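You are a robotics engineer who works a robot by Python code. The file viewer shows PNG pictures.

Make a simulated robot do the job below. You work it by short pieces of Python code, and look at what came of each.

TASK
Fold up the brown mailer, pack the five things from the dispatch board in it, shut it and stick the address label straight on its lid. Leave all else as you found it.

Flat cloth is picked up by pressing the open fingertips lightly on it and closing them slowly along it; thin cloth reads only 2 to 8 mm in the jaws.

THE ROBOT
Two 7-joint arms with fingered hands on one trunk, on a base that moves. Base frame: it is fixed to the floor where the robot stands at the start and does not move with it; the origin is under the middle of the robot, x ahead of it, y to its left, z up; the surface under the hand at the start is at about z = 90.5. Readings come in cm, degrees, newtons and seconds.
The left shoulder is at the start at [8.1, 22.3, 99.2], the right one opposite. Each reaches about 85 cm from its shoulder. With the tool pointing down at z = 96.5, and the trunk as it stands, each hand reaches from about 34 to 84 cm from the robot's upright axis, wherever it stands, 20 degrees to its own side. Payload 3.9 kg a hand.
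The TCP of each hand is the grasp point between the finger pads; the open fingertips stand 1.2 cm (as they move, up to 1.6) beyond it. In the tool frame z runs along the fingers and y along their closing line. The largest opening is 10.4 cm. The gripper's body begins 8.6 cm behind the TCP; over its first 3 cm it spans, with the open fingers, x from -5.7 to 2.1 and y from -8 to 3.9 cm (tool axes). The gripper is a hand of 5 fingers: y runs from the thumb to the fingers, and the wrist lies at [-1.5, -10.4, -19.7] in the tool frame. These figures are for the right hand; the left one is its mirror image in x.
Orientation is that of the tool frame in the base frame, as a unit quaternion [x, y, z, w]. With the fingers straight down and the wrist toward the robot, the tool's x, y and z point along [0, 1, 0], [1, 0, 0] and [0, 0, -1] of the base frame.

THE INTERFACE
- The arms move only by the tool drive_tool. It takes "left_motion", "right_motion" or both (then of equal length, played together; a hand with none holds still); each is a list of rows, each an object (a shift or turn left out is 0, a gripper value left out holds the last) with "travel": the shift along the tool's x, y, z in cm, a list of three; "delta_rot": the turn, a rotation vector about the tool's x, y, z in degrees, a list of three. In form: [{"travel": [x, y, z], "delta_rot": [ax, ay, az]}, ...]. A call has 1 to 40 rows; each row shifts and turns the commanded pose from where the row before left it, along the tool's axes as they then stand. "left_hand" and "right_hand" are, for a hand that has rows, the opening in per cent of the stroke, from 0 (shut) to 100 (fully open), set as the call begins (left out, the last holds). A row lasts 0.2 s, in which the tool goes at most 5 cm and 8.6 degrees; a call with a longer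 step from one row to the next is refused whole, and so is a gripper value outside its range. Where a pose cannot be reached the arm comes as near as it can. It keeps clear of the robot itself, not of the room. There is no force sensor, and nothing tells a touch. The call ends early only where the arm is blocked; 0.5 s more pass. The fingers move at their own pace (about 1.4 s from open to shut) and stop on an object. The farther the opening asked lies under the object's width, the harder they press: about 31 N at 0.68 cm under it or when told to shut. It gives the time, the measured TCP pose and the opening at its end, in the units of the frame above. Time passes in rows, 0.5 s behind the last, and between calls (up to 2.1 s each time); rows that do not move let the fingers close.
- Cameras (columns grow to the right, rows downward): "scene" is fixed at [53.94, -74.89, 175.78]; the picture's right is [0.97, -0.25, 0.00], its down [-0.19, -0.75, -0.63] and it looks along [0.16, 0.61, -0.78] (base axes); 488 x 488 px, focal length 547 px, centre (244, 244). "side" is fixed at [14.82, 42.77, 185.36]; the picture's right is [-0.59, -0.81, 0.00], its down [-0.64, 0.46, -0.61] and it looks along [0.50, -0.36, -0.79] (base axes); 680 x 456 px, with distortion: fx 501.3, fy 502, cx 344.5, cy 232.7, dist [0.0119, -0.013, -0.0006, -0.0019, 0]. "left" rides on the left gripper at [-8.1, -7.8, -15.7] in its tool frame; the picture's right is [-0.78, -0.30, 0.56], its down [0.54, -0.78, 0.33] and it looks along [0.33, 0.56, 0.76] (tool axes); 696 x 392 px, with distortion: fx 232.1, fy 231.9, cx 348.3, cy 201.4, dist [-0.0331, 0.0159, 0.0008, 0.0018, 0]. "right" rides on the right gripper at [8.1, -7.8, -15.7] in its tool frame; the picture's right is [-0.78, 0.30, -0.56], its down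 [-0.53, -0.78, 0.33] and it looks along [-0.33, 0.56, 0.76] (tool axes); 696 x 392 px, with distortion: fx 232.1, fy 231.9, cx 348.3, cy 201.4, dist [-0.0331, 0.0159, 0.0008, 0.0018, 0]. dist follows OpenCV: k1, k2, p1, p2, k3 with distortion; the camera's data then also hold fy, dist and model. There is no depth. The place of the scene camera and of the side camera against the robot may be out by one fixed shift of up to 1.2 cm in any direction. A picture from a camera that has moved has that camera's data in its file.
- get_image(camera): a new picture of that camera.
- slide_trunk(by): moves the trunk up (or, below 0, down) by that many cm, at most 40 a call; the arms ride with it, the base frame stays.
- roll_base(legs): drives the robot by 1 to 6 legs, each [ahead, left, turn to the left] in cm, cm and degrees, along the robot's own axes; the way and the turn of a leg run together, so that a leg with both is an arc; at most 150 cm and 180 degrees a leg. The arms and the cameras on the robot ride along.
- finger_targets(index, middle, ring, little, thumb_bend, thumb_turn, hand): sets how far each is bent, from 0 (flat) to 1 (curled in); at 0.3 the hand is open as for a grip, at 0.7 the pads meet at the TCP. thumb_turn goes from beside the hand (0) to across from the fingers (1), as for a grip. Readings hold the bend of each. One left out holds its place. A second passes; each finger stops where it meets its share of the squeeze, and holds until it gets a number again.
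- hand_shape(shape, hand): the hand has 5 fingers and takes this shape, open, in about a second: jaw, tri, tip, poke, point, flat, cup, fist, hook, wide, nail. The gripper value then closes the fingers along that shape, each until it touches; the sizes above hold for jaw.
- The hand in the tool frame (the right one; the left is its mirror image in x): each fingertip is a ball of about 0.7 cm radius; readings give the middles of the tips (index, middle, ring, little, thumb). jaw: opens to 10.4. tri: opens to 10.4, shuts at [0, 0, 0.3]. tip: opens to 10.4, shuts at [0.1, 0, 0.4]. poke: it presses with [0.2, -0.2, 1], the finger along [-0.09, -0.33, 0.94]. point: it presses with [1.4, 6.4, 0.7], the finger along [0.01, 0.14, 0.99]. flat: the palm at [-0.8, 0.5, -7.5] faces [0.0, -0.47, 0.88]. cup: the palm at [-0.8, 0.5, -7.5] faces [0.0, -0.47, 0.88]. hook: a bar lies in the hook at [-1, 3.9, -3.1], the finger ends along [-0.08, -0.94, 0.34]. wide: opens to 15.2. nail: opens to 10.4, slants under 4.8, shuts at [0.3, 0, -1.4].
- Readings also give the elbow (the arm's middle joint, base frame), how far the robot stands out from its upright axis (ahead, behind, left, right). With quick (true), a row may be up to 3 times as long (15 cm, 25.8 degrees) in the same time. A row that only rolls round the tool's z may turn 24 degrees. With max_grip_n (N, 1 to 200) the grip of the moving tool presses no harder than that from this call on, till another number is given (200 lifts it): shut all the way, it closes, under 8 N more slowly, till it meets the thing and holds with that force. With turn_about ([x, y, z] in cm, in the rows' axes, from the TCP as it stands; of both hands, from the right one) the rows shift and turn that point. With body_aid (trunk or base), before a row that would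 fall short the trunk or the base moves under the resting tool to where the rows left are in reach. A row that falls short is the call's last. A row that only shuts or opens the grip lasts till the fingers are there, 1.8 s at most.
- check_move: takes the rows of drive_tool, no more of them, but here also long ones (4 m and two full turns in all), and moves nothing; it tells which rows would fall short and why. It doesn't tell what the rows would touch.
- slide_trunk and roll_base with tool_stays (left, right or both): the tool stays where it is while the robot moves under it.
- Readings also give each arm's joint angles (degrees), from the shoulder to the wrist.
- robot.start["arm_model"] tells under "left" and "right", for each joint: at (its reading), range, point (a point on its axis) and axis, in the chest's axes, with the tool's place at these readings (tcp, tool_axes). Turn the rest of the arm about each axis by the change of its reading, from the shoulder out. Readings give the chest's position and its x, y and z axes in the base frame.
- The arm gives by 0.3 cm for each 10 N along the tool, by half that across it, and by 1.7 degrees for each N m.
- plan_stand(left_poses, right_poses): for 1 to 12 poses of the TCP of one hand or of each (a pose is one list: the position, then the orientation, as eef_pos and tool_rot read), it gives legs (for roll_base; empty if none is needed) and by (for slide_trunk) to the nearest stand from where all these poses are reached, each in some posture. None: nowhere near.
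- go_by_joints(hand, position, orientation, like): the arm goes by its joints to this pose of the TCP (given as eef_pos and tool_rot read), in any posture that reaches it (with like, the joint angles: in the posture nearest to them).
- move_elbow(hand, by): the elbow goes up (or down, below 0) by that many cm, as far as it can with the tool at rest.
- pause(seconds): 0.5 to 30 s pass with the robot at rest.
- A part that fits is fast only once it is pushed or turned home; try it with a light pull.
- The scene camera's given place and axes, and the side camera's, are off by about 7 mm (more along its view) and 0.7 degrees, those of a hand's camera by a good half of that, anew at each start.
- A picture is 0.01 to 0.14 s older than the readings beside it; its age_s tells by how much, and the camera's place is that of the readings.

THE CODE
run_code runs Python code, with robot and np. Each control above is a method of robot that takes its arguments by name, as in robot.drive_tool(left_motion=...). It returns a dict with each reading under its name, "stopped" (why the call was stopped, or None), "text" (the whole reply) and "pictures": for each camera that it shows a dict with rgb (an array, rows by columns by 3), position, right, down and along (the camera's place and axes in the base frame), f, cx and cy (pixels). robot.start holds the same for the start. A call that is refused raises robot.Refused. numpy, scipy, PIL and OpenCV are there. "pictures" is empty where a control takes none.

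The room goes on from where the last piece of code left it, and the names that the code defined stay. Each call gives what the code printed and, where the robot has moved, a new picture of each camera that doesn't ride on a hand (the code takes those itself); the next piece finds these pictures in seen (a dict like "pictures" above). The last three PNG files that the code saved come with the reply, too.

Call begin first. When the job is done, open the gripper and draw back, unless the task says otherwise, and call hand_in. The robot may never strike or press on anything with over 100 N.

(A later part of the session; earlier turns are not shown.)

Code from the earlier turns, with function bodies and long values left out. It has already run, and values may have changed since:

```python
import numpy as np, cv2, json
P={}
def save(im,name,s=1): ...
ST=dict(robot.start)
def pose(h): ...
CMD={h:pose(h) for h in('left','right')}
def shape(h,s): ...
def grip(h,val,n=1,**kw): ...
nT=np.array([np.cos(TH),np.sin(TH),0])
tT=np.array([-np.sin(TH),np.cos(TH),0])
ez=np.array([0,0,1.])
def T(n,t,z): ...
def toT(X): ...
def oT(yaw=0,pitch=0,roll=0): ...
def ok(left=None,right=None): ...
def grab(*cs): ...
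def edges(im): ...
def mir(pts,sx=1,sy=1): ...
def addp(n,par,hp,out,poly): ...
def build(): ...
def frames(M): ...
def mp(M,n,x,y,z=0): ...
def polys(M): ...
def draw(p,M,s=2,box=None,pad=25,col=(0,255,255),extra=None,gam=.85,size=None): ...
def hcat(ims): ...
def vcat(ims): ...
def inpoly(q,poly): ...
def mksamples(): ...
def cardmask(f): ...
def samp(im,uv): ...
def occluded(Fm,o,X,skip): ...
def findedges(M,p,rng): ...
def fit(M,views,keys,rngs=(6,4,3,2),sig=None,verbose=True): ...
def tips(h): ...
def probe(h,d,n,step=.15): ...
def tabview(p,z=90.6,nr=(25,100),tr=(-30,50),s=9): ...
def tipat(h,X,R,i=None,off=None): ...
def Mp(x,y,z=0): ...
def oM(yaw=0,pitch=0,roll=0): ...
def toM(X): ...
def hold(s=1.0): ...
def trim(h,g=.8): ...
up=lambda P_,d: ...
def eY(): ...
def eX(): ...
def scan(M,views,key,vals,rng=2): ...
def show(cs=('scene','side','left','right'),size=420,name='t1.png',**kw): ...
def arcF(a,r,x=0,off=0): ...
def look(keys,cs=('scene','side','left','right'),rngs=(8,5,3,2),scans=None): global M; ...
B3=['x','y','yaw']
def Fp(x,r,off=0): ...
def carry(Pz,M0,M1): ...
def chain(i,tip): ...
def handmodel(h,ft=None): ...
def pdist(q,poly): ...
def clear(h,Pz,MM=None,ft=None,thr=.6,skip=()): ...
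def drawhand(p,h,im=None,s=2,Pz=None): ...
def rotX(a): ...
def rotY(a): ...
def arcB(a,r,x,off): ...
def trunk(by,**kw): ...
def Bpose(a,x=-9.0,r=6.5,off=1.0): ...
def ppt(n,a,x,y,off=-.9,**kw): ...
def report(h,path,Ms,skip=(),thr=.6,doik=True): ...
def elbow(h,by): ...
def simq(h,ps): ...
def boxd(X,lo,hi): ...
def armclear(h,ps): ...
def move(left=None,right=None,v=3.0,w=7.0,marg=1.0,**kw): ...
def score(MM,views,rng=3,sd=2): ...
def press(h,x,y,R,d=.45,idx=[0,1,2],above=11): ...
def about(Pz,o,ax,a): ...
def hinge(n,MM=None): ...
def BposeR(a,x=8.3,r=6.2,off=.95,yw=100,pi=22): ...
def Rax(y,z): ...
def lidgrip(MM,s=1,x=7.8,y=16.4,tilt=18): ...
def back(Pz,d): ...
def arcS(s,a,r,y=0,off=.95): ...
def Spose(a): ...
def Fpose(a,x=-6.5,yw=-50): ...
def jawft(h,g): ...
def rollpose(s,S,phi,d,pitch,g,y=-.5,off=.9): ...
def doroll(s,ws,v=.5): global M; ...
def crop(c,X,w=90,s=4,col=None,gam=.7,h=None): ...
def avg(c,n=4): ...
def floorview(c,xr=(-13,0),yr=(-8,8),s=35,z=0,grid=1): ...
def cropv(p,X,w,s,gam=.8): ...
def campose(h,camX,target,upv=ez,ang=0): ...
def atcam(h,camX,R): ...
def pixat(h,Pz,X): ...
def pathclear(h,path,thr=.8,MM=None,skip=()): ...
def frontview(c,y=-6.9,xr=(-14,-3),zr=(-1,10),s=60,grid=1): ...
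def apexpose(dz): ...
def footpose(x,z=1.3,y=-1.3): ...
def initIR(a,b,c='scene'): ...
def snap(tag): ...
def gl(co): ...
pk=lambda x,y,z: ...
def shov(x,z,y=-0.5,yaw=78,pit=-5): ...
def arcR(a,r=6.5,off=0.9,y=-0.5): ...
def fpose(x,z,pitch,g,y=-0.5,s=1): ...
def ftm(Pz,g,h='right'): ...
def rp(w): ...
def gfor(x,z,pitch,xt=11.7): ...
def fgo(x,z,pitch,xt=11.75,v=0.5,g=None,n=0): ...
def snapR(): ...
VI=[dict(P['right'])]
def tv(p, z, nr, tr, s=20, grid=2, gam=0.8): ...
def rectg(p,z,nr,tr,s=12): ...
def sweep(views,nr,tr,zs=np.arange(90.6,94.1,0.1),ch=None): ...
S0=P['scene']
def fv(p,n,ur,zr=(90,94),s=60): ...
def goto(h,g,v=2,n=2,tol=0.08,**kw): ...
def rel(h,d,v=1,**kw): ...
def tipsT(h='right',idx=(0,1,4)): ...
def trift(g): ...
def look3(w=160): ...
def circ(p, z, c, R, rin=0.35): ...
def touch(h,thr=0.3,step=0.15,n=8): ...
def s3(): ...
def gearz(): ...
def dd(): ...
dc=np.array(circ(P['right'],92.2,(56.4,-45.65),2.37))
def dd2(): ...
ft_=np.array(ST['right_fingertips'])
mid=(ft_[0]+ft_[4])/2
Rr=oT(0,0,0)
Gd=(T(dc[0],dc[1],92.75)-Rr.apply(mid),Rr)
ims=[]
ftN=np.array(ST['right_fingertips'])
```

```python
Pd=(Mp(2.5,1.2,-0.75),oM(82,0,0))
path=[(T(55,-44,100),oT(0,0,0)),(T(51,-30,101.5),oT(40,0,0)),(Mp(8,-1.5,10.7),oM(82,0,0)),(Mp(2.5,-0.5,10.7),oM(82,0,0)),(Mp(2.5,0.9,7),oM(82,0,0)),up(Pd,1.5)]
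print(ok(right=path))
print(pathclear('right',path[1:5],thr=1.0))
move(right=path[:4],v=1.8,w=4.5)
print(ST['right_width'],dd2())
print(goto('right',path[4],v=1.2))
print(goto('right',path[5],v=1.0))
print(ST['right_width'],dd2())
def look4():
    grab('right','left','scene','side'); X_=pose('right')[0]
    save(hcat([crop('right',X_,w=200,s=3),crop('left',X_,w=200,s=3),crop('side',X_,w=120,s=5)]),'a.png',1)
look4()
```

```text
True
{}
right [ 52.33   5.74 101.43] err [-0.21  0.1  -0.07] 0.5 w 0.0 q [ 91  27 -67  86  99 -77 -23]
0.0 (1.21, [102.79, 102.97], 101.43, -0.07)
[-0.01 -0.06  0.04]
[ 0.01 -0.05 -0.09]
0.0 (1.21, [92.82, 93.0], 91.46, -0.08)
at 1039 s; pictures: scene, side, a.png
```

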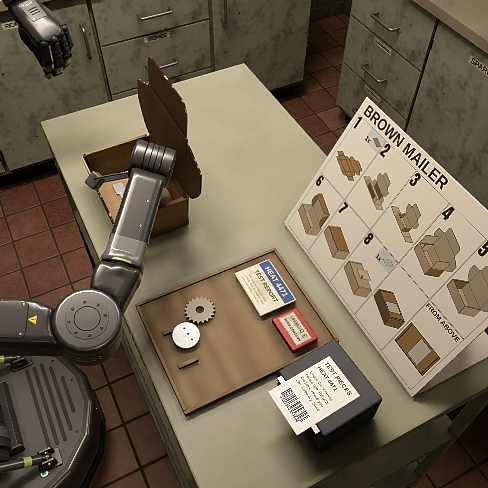

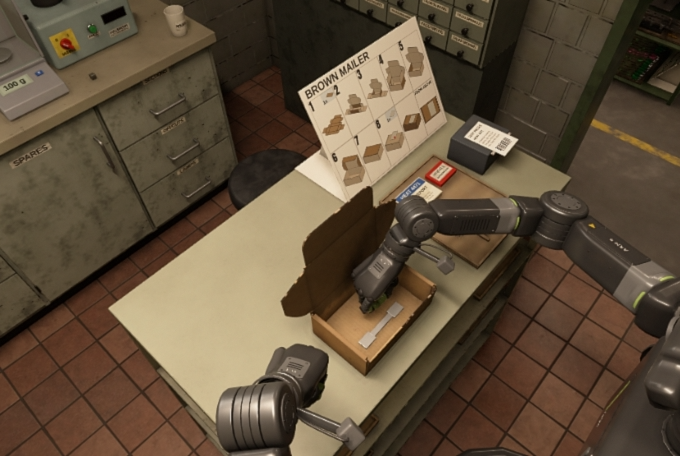

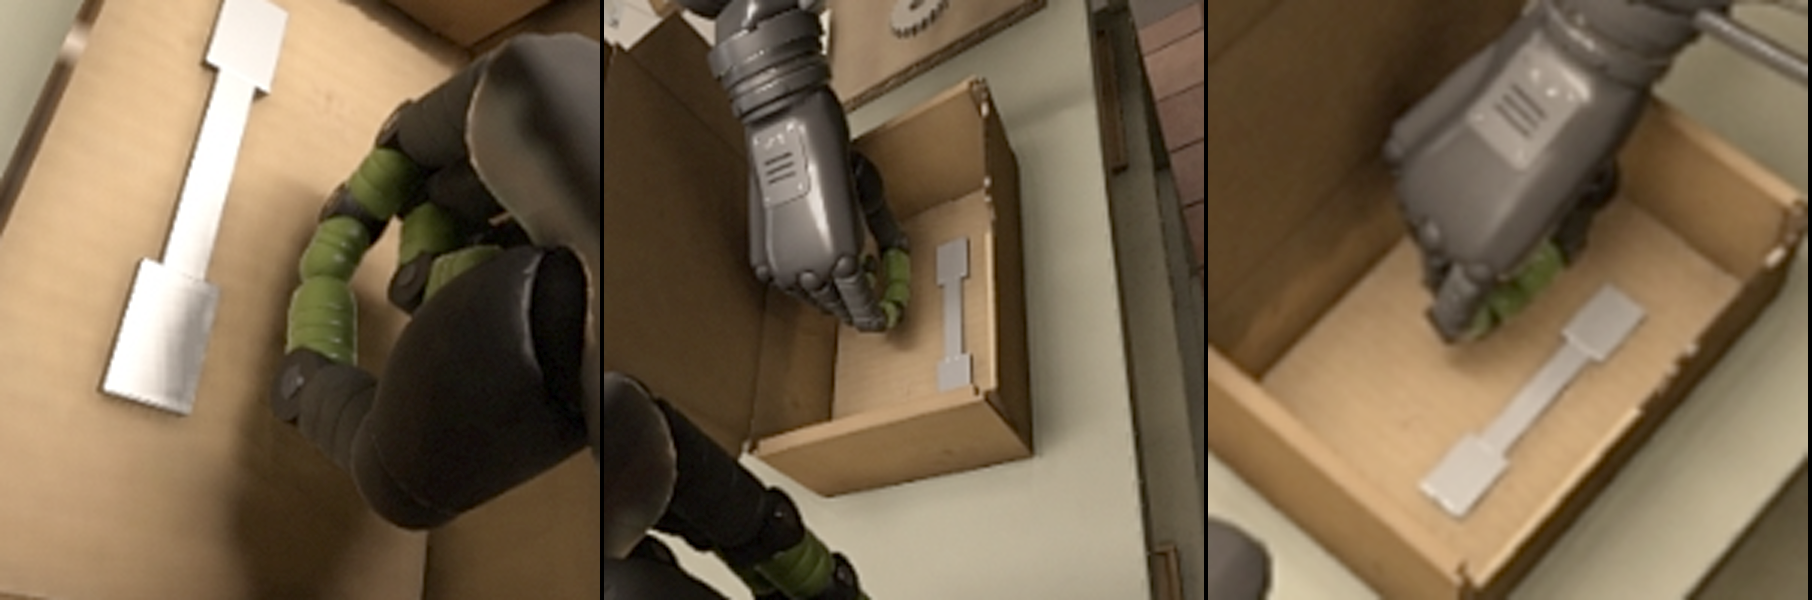

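```python
move(right=[(Mp(2.5,0.5,7),oM(82,0,0)),(Mp(2.5,-1.0,11),oM(82,0,0)),(Mp(10,-1.5,11),oM(75,0,0)),(T(52,-32,102),oT(40,0,0)),(T(53,-42,99),oT(20,0,0))],v=3,rh=55,max_grip_n=31)
hold(0.5)
avg('right',3); avg('scene',3); avg('side',3)
save(hcat([tv(P[c],92.2,(43,59),(-45,-29),30,grid=1) for c in ('right','scene','side')]),'a.png',1)
save(hcat([crop('right',T(50,-37,92),w=180,s=4),crop('scene',T(50,-37,92),w=90,s=8)]),'b.png',1)
```

```text
right [ 60.49 -29.49  99.16] err [-0.29  0.15  0.16] 0.4 w 5.7 q [ 85  74 -65  99  87 -68   5]
at 1044 s; pictures: scene, side, a.png, b.png
```

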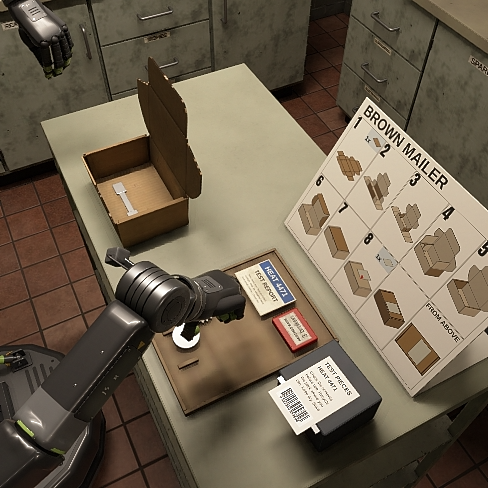

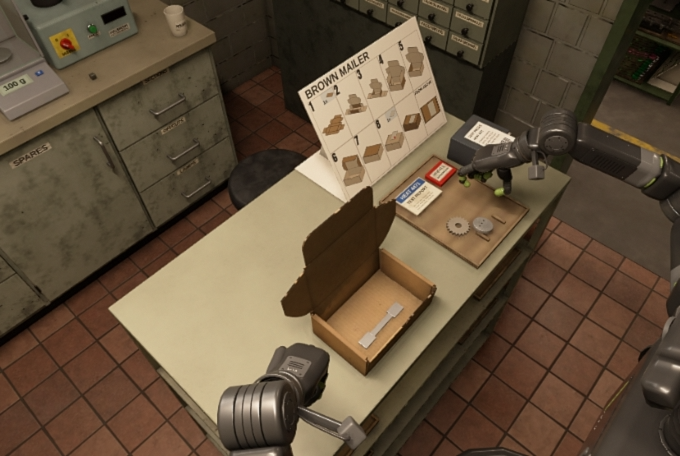

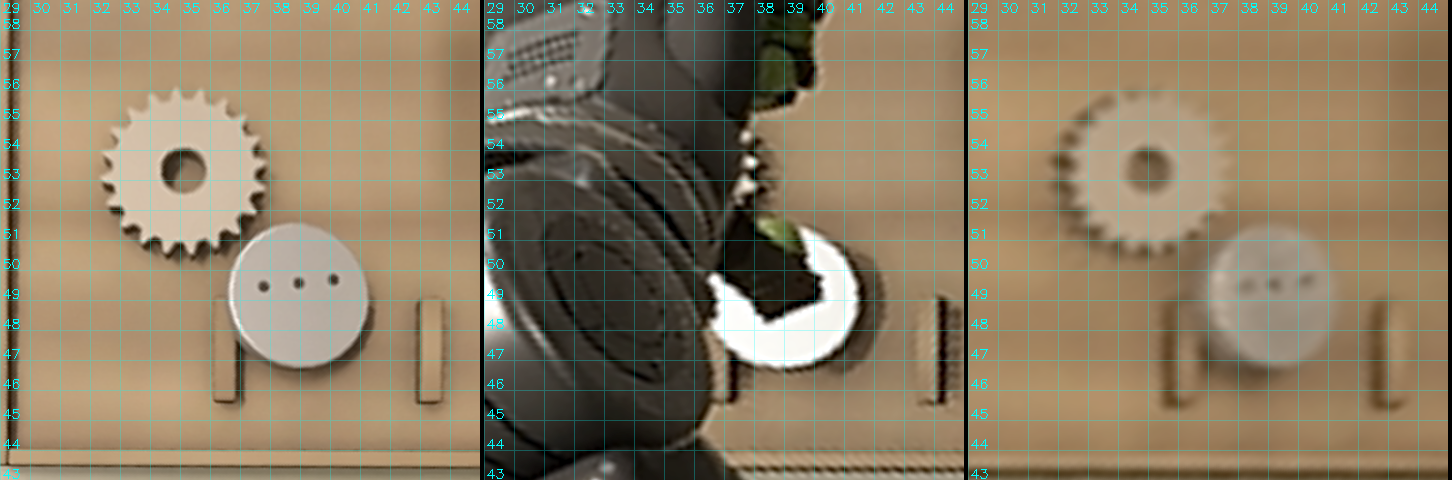

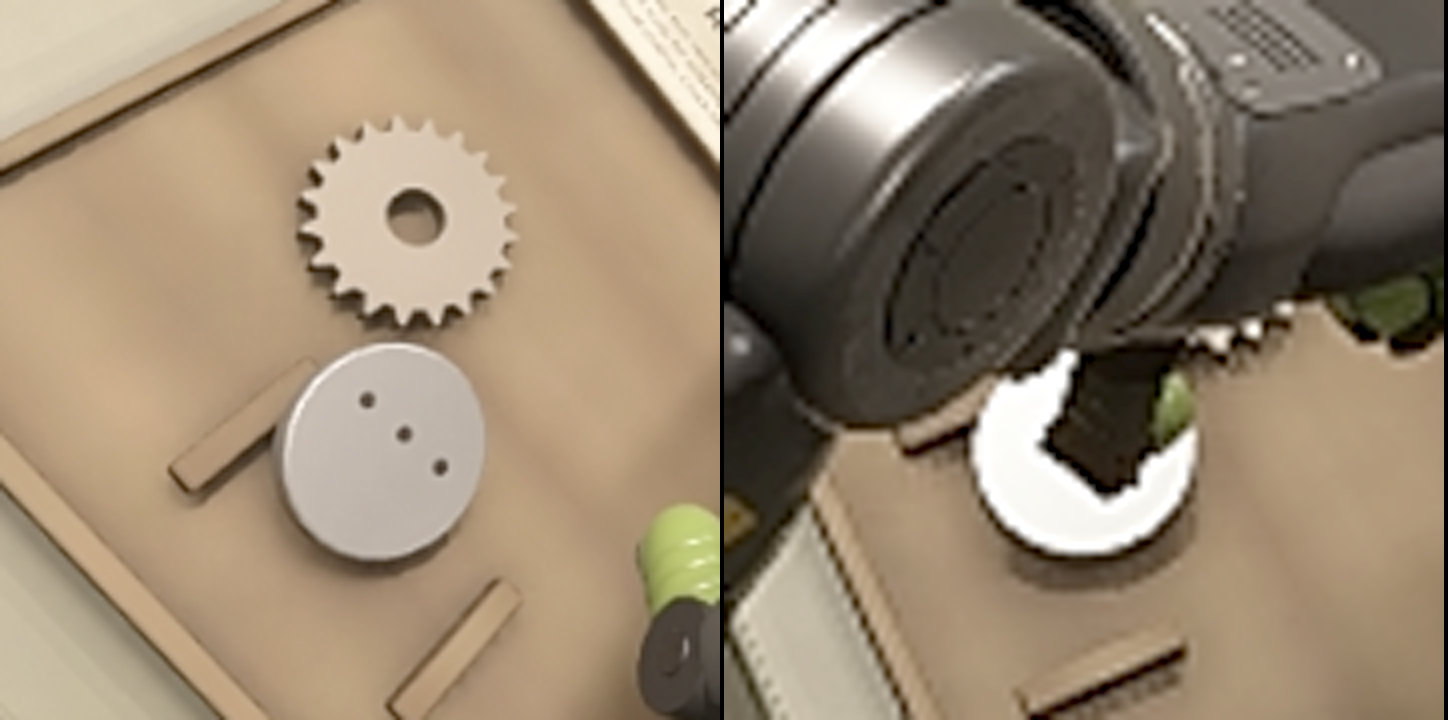

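```python
shape('right','tri'); hold(0.5); grip('right',55,2); hold(0.5)
grab('right')
dc=np.array(circ(P['right'],92.5,(49.15,-38.85),2.35)); print(dc,circ(P['side'],92.5,(49.15,-38.85),2.35))
Gd=(T(dc[0],dc[1],92.9),oT(-13,0,0))
move(right=up(Gd,3.5),v=2); hold(0.5)
grab('right'); dc=np.array(circ(P['right'],92.5,tuple(dc),2.35)); print(dc)
Gd=(T(dc[0],dc[1],92.9),oT(-13,0,0))
print(goto('right',up(Gd,1.2),v=1),tipsT())
rel('right',[0,0,-1.3],v=0.6)
touch('right',thr=0.2,step=0.1); print(tipsT(),dd())
look3()
```

```text
[ 49.07 -38.89] (np.float64(49.23), np.float64(-39.05))
right [ 56.09 -27.23  96.57] err [-0.19  0.22  0.17] 0.3 w 5.65 q [ 81  74 -67 119  60 -80  58]
[ 48.99 -39.05]
[ 0.19 -0.01 -0.08] [[52.79, -38.99, 93.65], [52.45, -40.74, 93.61], [45.64, -38.29, 93.73]]
touch 0.06 0.29 92.54
[[52.67, -38.83, 92.17], [52.33, -40.58, 92.13], [45.52, -38.13, 92.25]] (7.15, [92.17, 92.13, 92.25], np.float64(92.54), np.float64(0.29))
at 1054 s; pictures: scene, side, a.png
```

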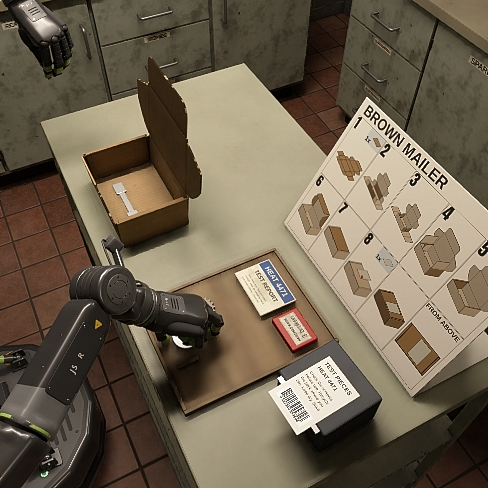

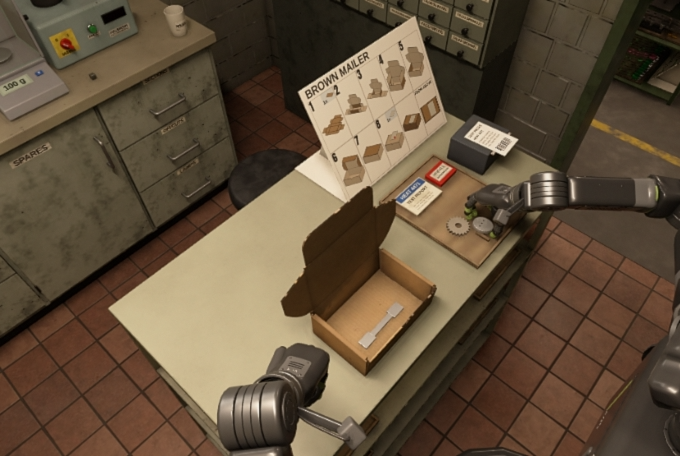

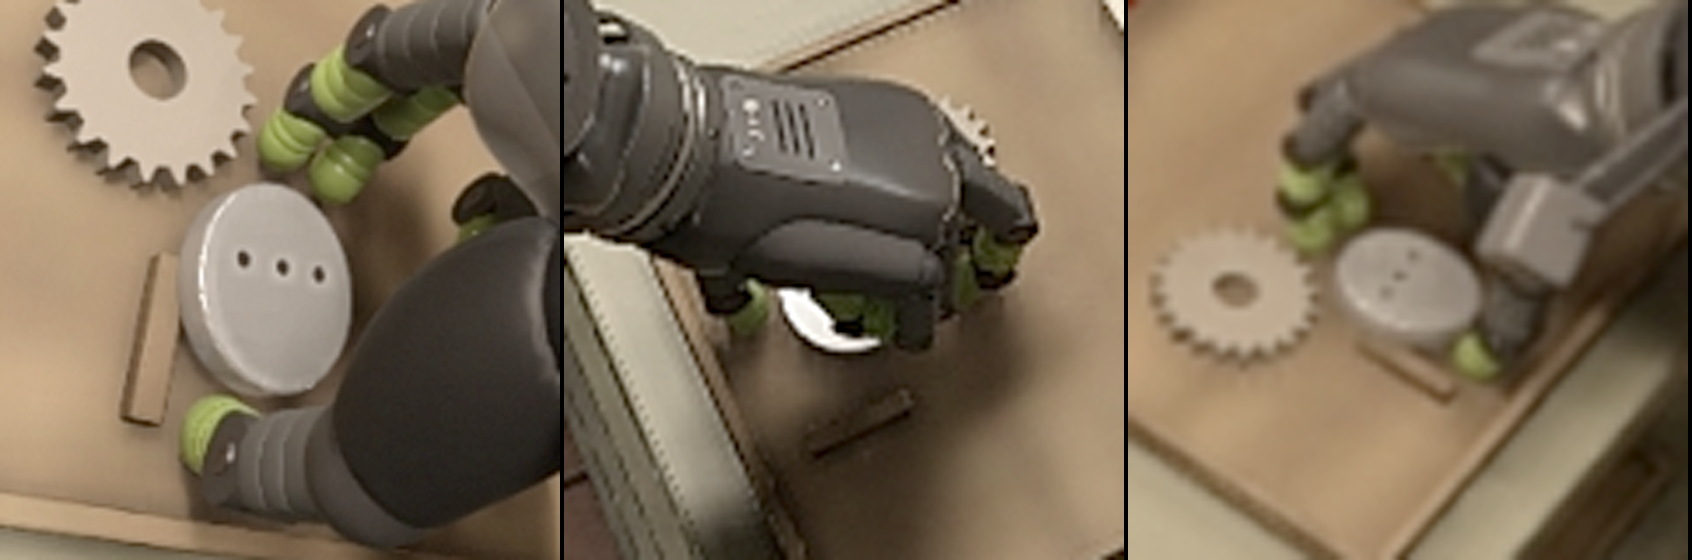

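```python
rel('right',[0,0,0.12],v=0.5)
ims=[]
grip('right',0,2,max_grip_n=12)
for i in range(3):
    print(ST['right_width'],dd()); hold(0.5)
ims.append(s3())
rel('right',[0,0,1.6],v=0.6)
print(ST['right_width'],dd()); ims.append(s3())
if ST['right_width']>3.7:
    hold(1.5); print(ST['right_width'],dd()); ims.append(s3())
    p_=CMD['right'][0].copy(); R_=CMD['right'][1]
    move(right=[(p_+nT*3-tT*3,oT(5,0,0)),(p_+nT*6-tT*5,R_),(p_+nT*3-tT*3,oT(5,0,0)),(p_+nT*6-tT*5,R_)],v=2.2,w=7,quiet=True)
    print(ST['right_width'],dd()); ims.append(s3())
save(hcat(ims),'a.png',1)
```

```text
3.99 (5.71, [92.11, 92.11, 92.22], np.float64(92.56), np.float64(0.19))
4.0 (5.62, [92.12, 92.17, 92.21], np.float64(92.55), np.float64(0.18))
3.94 (5.62, [92.13, 92.18, 92.22], np.float64(92.56), np.float64(0.19))
3.88 (5.56, [93.76, 93.77, 93.85], np.float64(94.18), np.float64(0.21))
4.0 (5.51, [93.73, 93.75, 93.84], np.float64(94.16), np.float64(0.19))
4.0 (5.51, [93.62, 93.65, 93.75], np.float64(94.06), np.float64(0.09))
at 1064 s; pictures: scene, side, a.png
```

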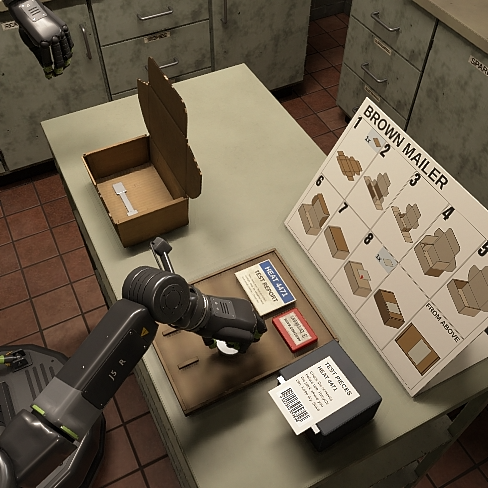

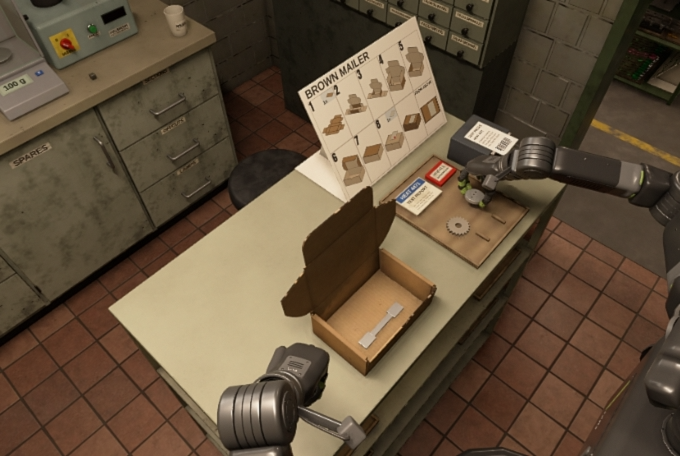

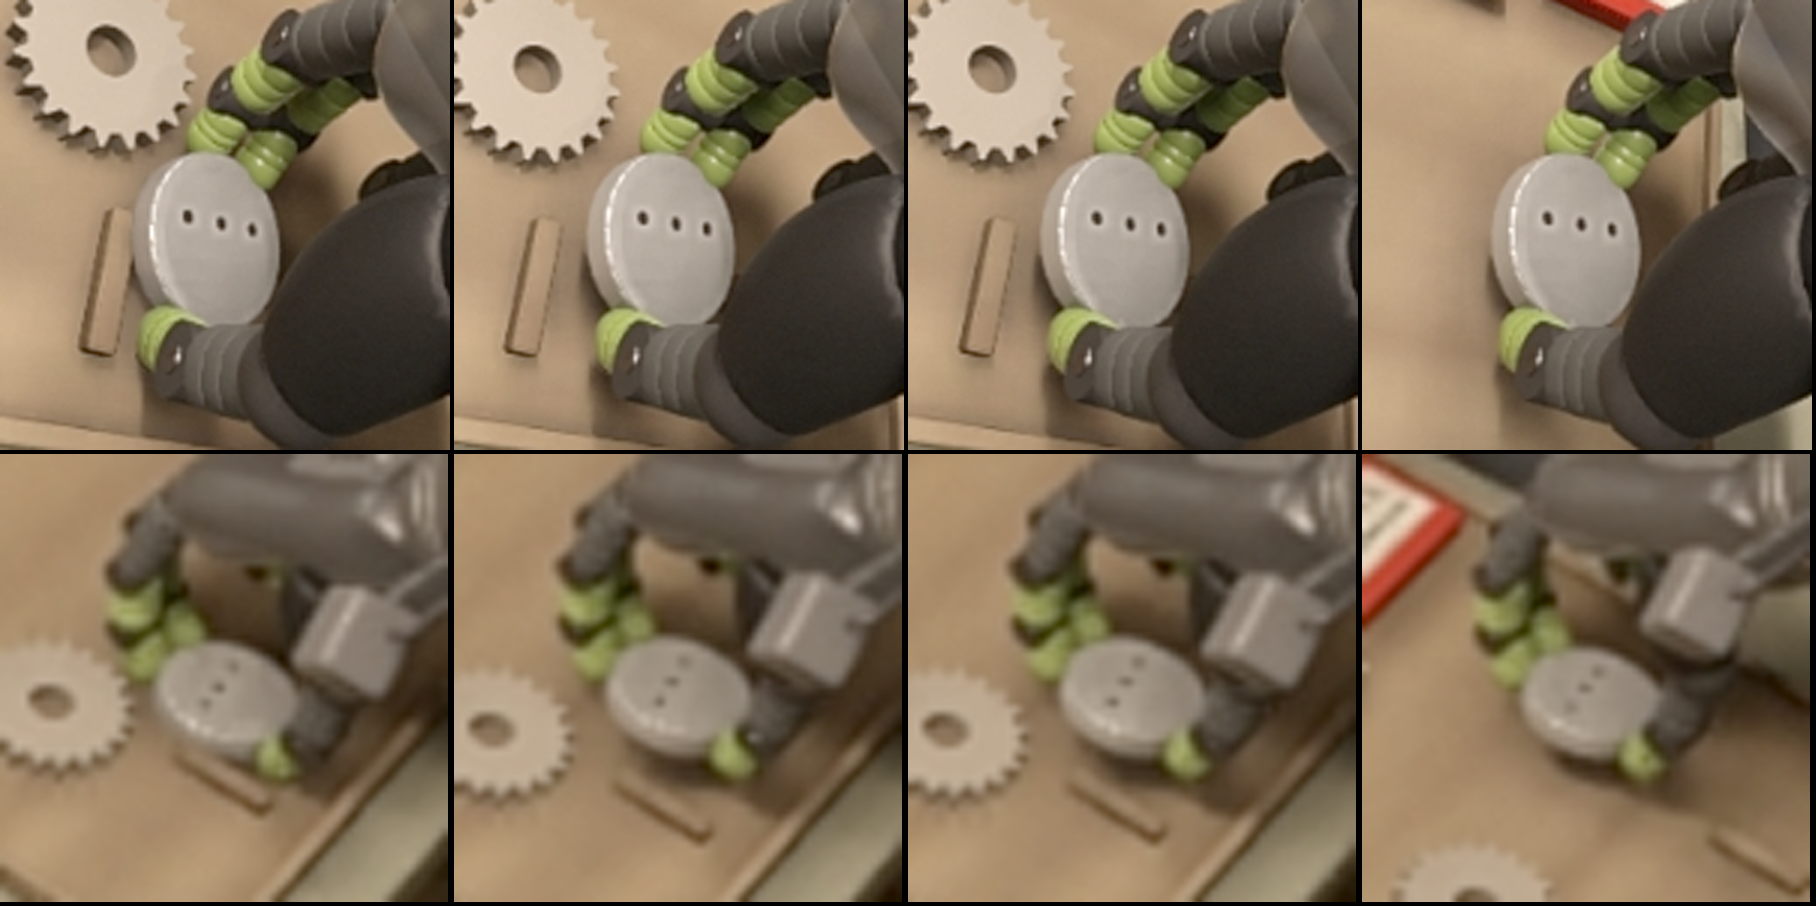

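```python
def held(w0,tol=0.5):
    ok_=abs(ST['right_width']-w0)<tol
    print('width',ST['right_width'],'held' if ok_ else 'LOST')
    if not ok_: raise Exception('lost')
w0=ST['right_width']
Pd=(Mp(4.2,1.3,1.15),oM(86,0,0))
print({k:v for k,v in clear('right',Pd,ft=trift(52),thr=1.0).items()})
move(right=[(T(54,-41,95.3),oT(20,0,0)),(T(52,-27,95.5),oT(70,0,0)),(T(51.5,-23.5,96),oM(86,0,0))],v=1.5,w=4.5); held(w0)
move(right=[(T(51.5,-23,100.8),oM(86,0,0)),(Mp(4.2,-1.0,10),oM(86,0,0))],v=1.5); held(w0)
print(goto('right',up(Pd,7),v=1.2)); held(w0)
print(goto('right',up(Pd,1.3),v=1.2)); held(w0)
look4()
```

```text
{'base': ('idx2', 0.0), 'BR': ('thumb1', 0.9), 'PR': ('thumb0', 0.6), 'IR': ('thumb1', 0.5), 'table': ('idx2', 0.2)}
right [ 55.28 -11.78  96.21] err [-0.06  0.11  0.21] 0.2 w 4.05 q [ 83  50 -65  89 109 -80 -48]
width 4.05 held
right [ 52.3    3.78 100.8 ] err [-0.11 -0.09  0.  ] 0.1 w 3.85 q [ 92  30 -70  86 104 -76 -30]
width 3.85 held
[-0.    0.23  0.1 ]
width 3.85 held
[-0.09  0.05  0.1 ]
width 3.85 held
at 1079 s; pictures: scene, side, a.png
```

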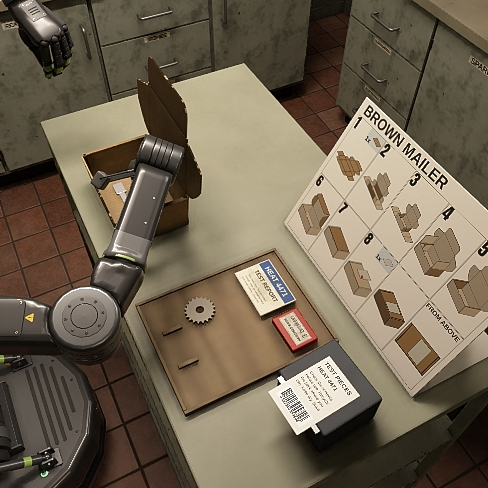

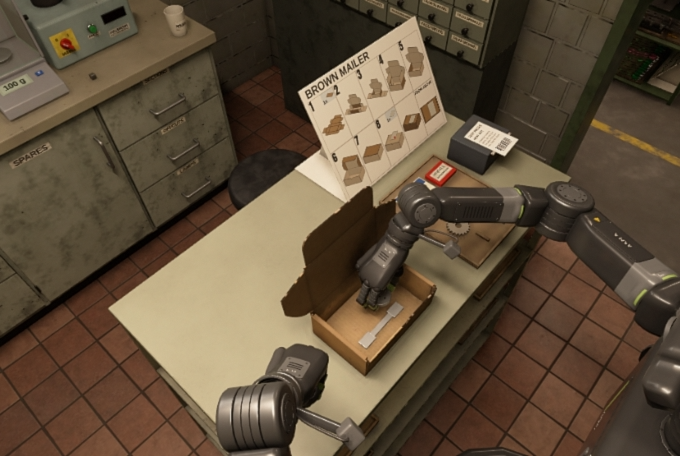

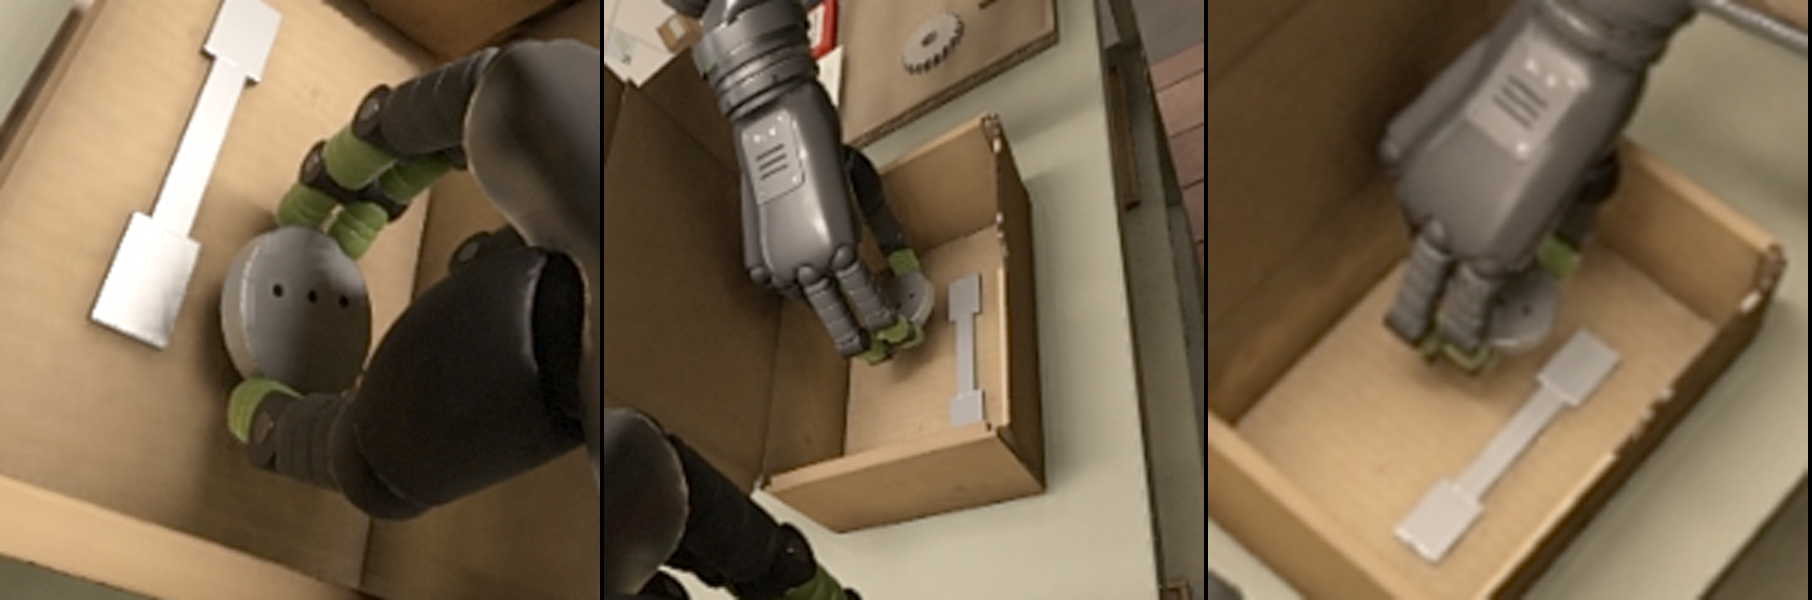

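```python
rel('right',[0,0,-1.3],v=0.5); print(dd())
grip('right',50,2); hold(0.6)
rel('right',-eX()*0.3+ez*6,v=1.2)
move(right=[(Mp(3.8,-1.0,11),oM(86,0,0)),(T(51.5,-23,102),oM(80,0,0)),(T(53,-34,98),oT(20,0,0)),(T(53.3,-35.1,96),oT(0,0,0))],v=3)
shape('right','nail'); hold(0.5); grip('right',57,2); hold(0.5); grip('right',53,2); hold(0.6)
look(B3+['F','B','L'])
gc=np.array(circ(P['right'],92.15,(53.3,-35.1),0.75)); print(gc,circ(P['side'],92.15,(53.3,-35.1),0.75))
ft_=np.array(ST['right_fingertips']); print(ft_[[0,4]])
print('rim',sweep([VI[1],VI[4],VI[5],S0],(50,60),(-30.2,-28.4),np.arange(90.8,93,0.1)))
save(hcat([floorview('side',(-12,12),(-8,8),25),tv(P['right'],92.0,(46,60),(-41,-27),28,grid=1)]),'a.png',1)
```

```text
(5.56, [91.73, 91.83, 91.92], np.float64(92.21), np.float64(0.22))
right [ 59.56 -22.59  96.04] err [-0.03  0.25  0.04] 0.1 w 5.14 q [ 89  67 -75 111  65 -73  46]
fit 1030 0.48 {'x': 52.63, 'y': 8.13, 'yaw': 12.2, 'F': 84.3, 'B': 84.0, 'L': 0.0}
[ 53.26 -35.06] (np.float64(53.5), np.float64(-35.14))
[[-0.02  3.38 -0.87]
 [-0.05 -3.48 -0.92]]
rim (92.0, 0.85)
at 1094 s; pictures: scene, side, a.png
```

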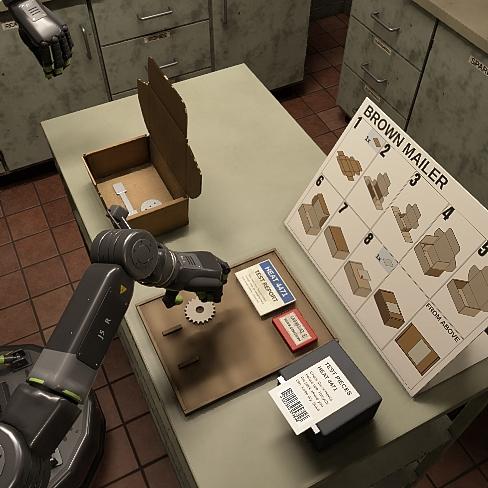

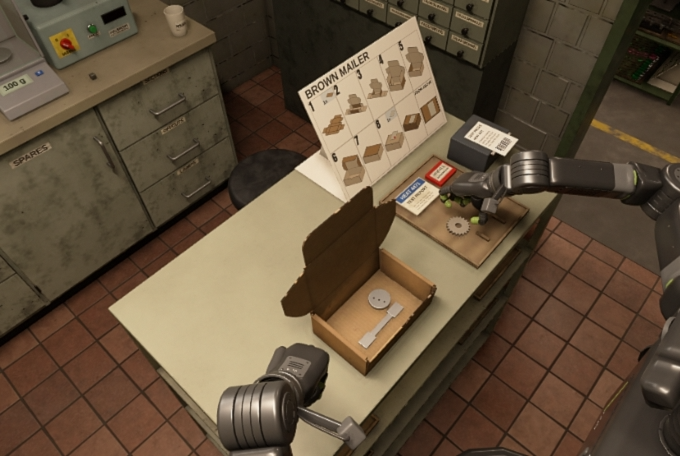

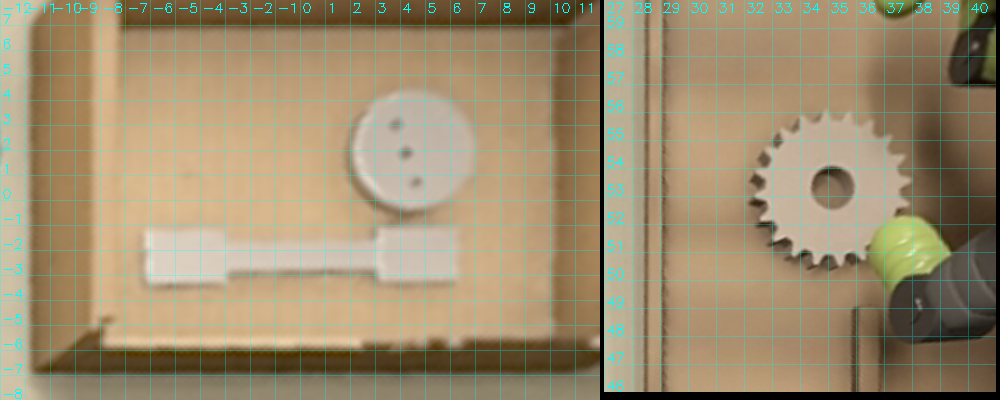

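```python
mid=(ft_[0]+ft_[4])/2
Rr=oT(-5,0,0)
Gd=(T(gc[0]+0.05,gc[1]-0.03,92.75)-Rr.apply(mid),Rr)
print(goto('right',up(Gd,0.6),v=1.0),tipsT('right',(0,4)))
rel('right',[0,0,-0.9],v=0.5); print(dd2())
touch('right',thr=0.35,step=0.15); print(dd2(),tipsT('right',(0,4)))
ims=[s3()]
grip('right',0,2,max_grip_n=6)
for i in range(3):
    print(ST['right_width'],dd2()); hold(0.5)
ims.append(s3())
save(hcat(ims),'a.png',1)
```

```text
[ 0.07 -0.11  0.23] [[56.78, -35.5, 93.56], [49.94, -34.93, 93.61]]
(6.86, [92.58, 92.65], 91.72, 0.31)
touch 0.31 0.69 91.19
(7.06, [92.14, 92.17], 91.19, 0.69) [[57.02, -35.28, 92.14], [49.98, -34.81, 92.17]]
5.08 (6.37, [92.03, 92.1], 90.85, 0.35)
5.02 (6.43, [91.97, 92.15], 90.8, 0.3)
5.02 (6.43, [91.97, 92.15], 90.8, 0.3)
at 1102 s; pictures: scene, side, a.png
```

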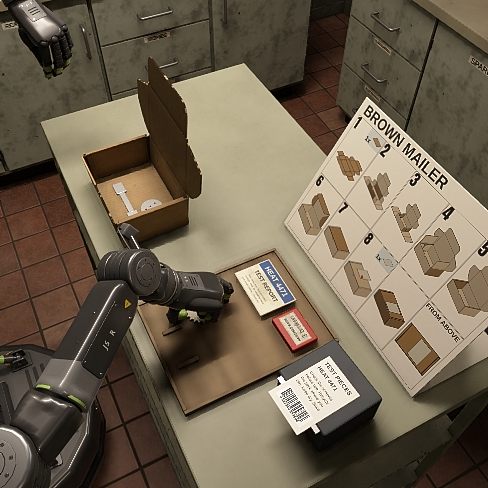

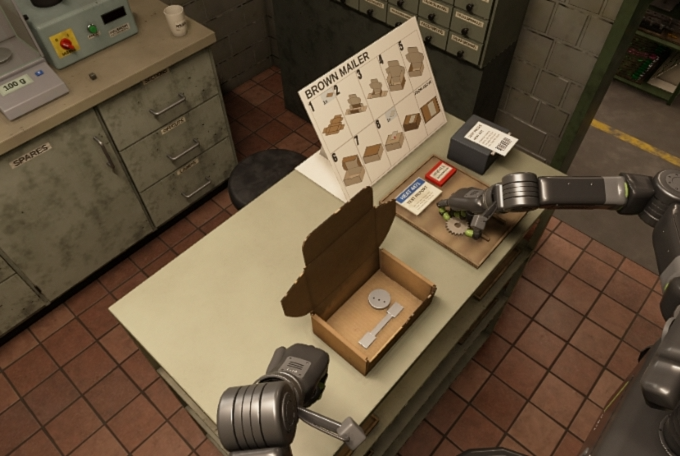

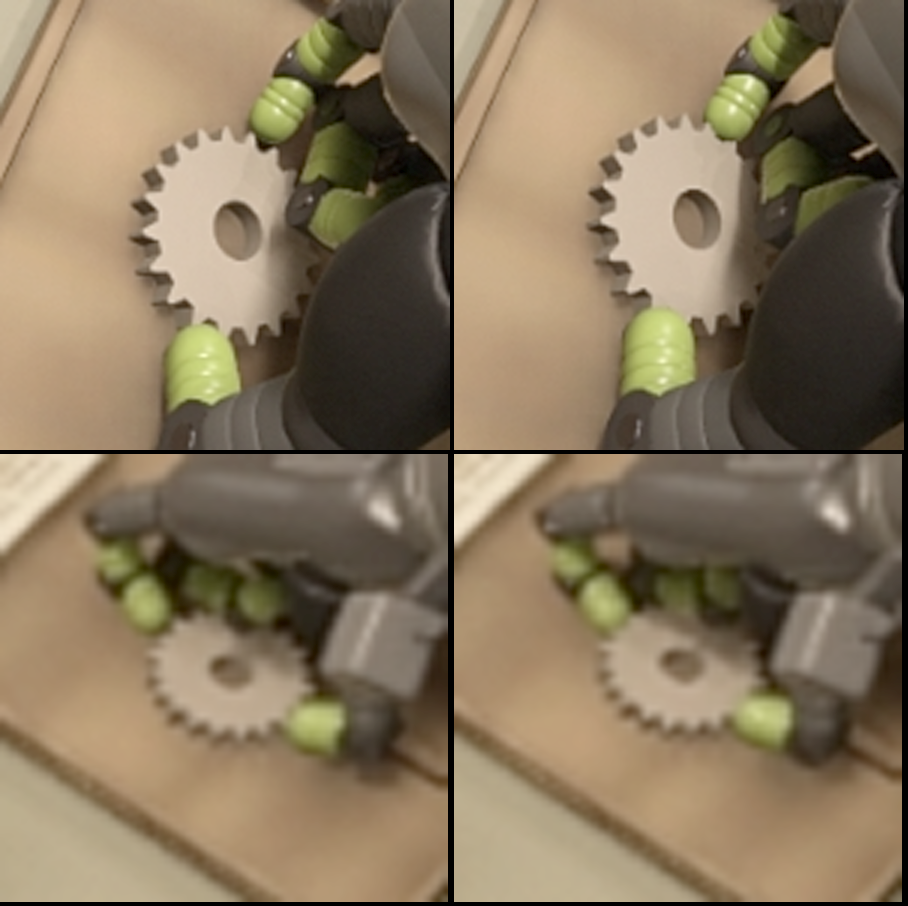

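```python
ims=[]
rel('right',[0,0,1.1],v=0.6)
print(ST['right_width'],dd2()); ims.append(s3())
hold(0.5)
print(ST['right_width'],dd2()); ims.append(s3())
save(hcat(ims),'a.png',1)
```

```text
5.02 (6.04, [93.09, 93.08], 91.79, 0.19)
5.03 (6.16, [93.12, 93.09], 91.81, 0.21)
at 1104 s; pictures: scene, side, a.png
```

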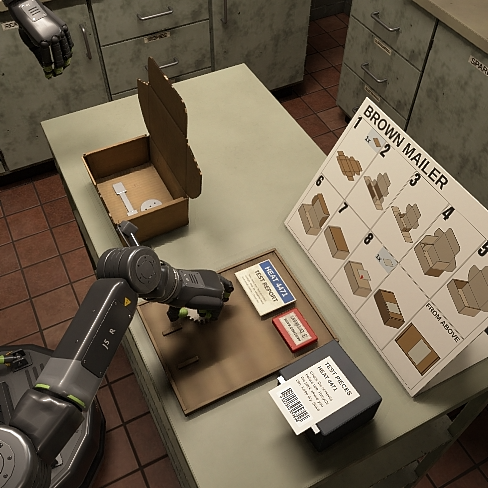

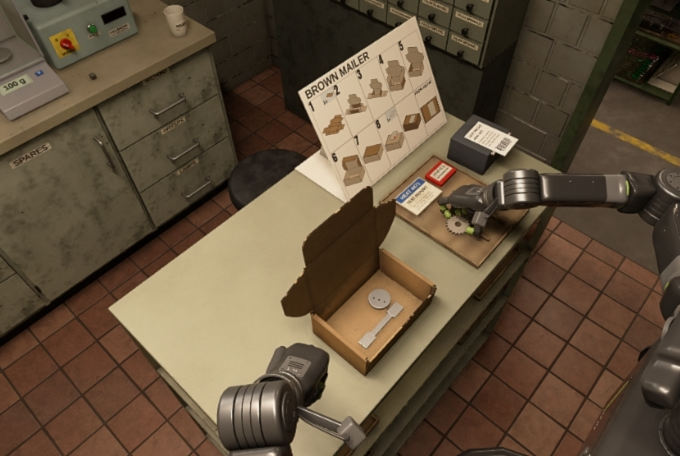

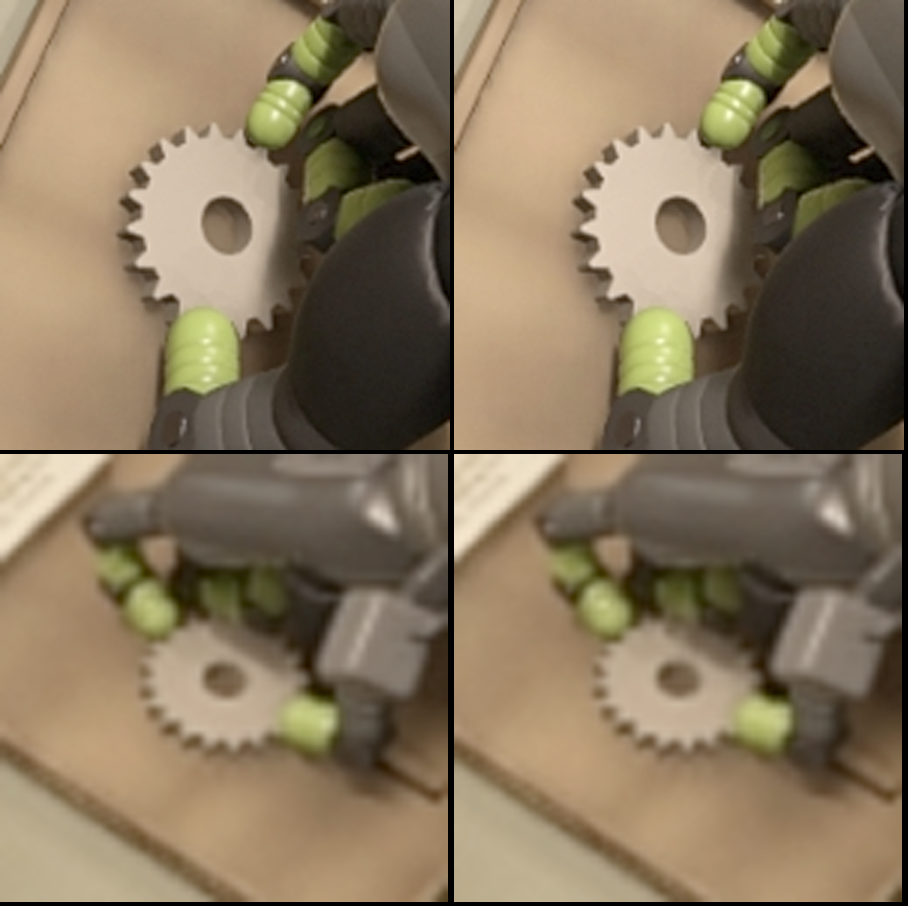

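```python
ims=[]
print(tipsT('right',(0,4)))
t_=np.array(tips('right')); m_=toT((t_[0]+t_[4])/2)
rel('right',nT*(48.8-m_[0])+tT*(-35.0-m_[1]),v=0.5)
print(ST['right_width'],dd2(),tipsT('right',(0,4))); ims.append(s3())
rel('right',[0,0,-0.5],v=0.3)
print(ST['right_width'],dd2(),tipsT('right',(0,4))); ims.append(s3())
save(hcat(ims),'a.png',1)
```

```text
[[56.41, -35.5, 93.12], [50.27, -35.01, 93.09]]
2.99 (4.35, [93.11, 93.13], 91.67, 0.07) [[50.69, -34.98, 93.11], [46.35, -34.69, 93.13]]
0.0 (1.31, [92.74, 92.83], 91.38, 0.28) [[49.37, -34.8, 92.74], [48.06, -34.81, 92.83]]
at 1108 s; pictures: scene, side, a.png
```

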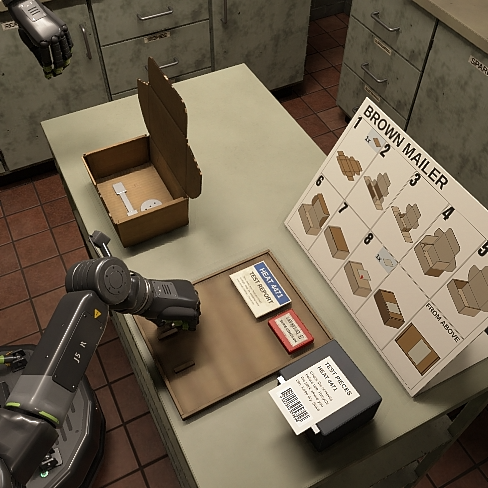

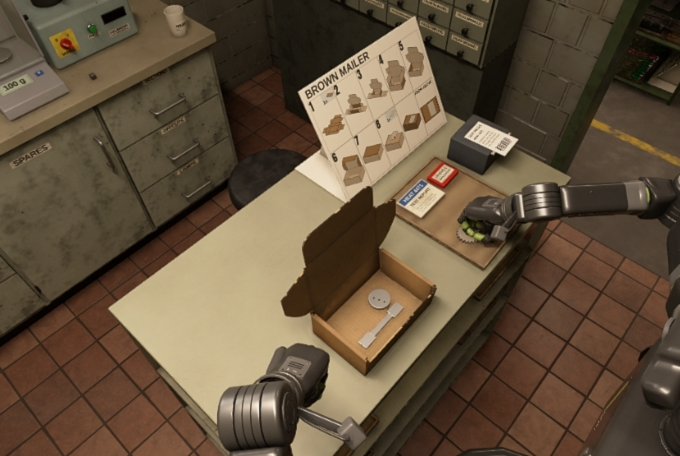

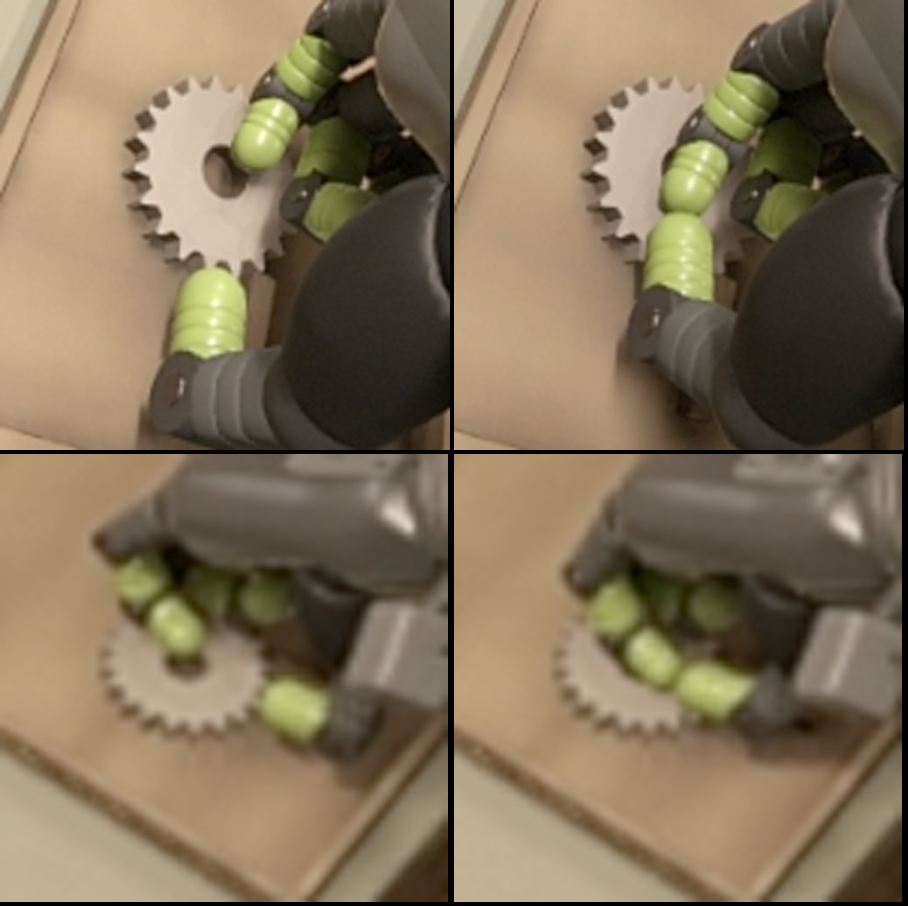

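```python
rel('right',[0,0,4],v=1.2)
move(right=(T(58,-41,99),oT(10,0,0)),v=2,rh=57,max_grip_n=31); hold(0.5)
avg('right',3); avg('scene',3); avg('side',3)
save(hcat([tv(P[c],92.1,(40,75),(-53,-26),20) for c in ('right','scene','side')]),'a.png',1)
save(hcat([crop('right',T(50,-35,92),w=180,s=4),crop('side',T(50,-35,92),w=72,s=10)]),'b.png',1)
```

```text
right [ 65.18 -27.52  99.05] err [-0.27  0.07  0.05] 0.3 w 5.99 q [ 88  65 -69  92  77 -69  17]
at 1111 s; pictures: scene, side, a.png, b.png
```

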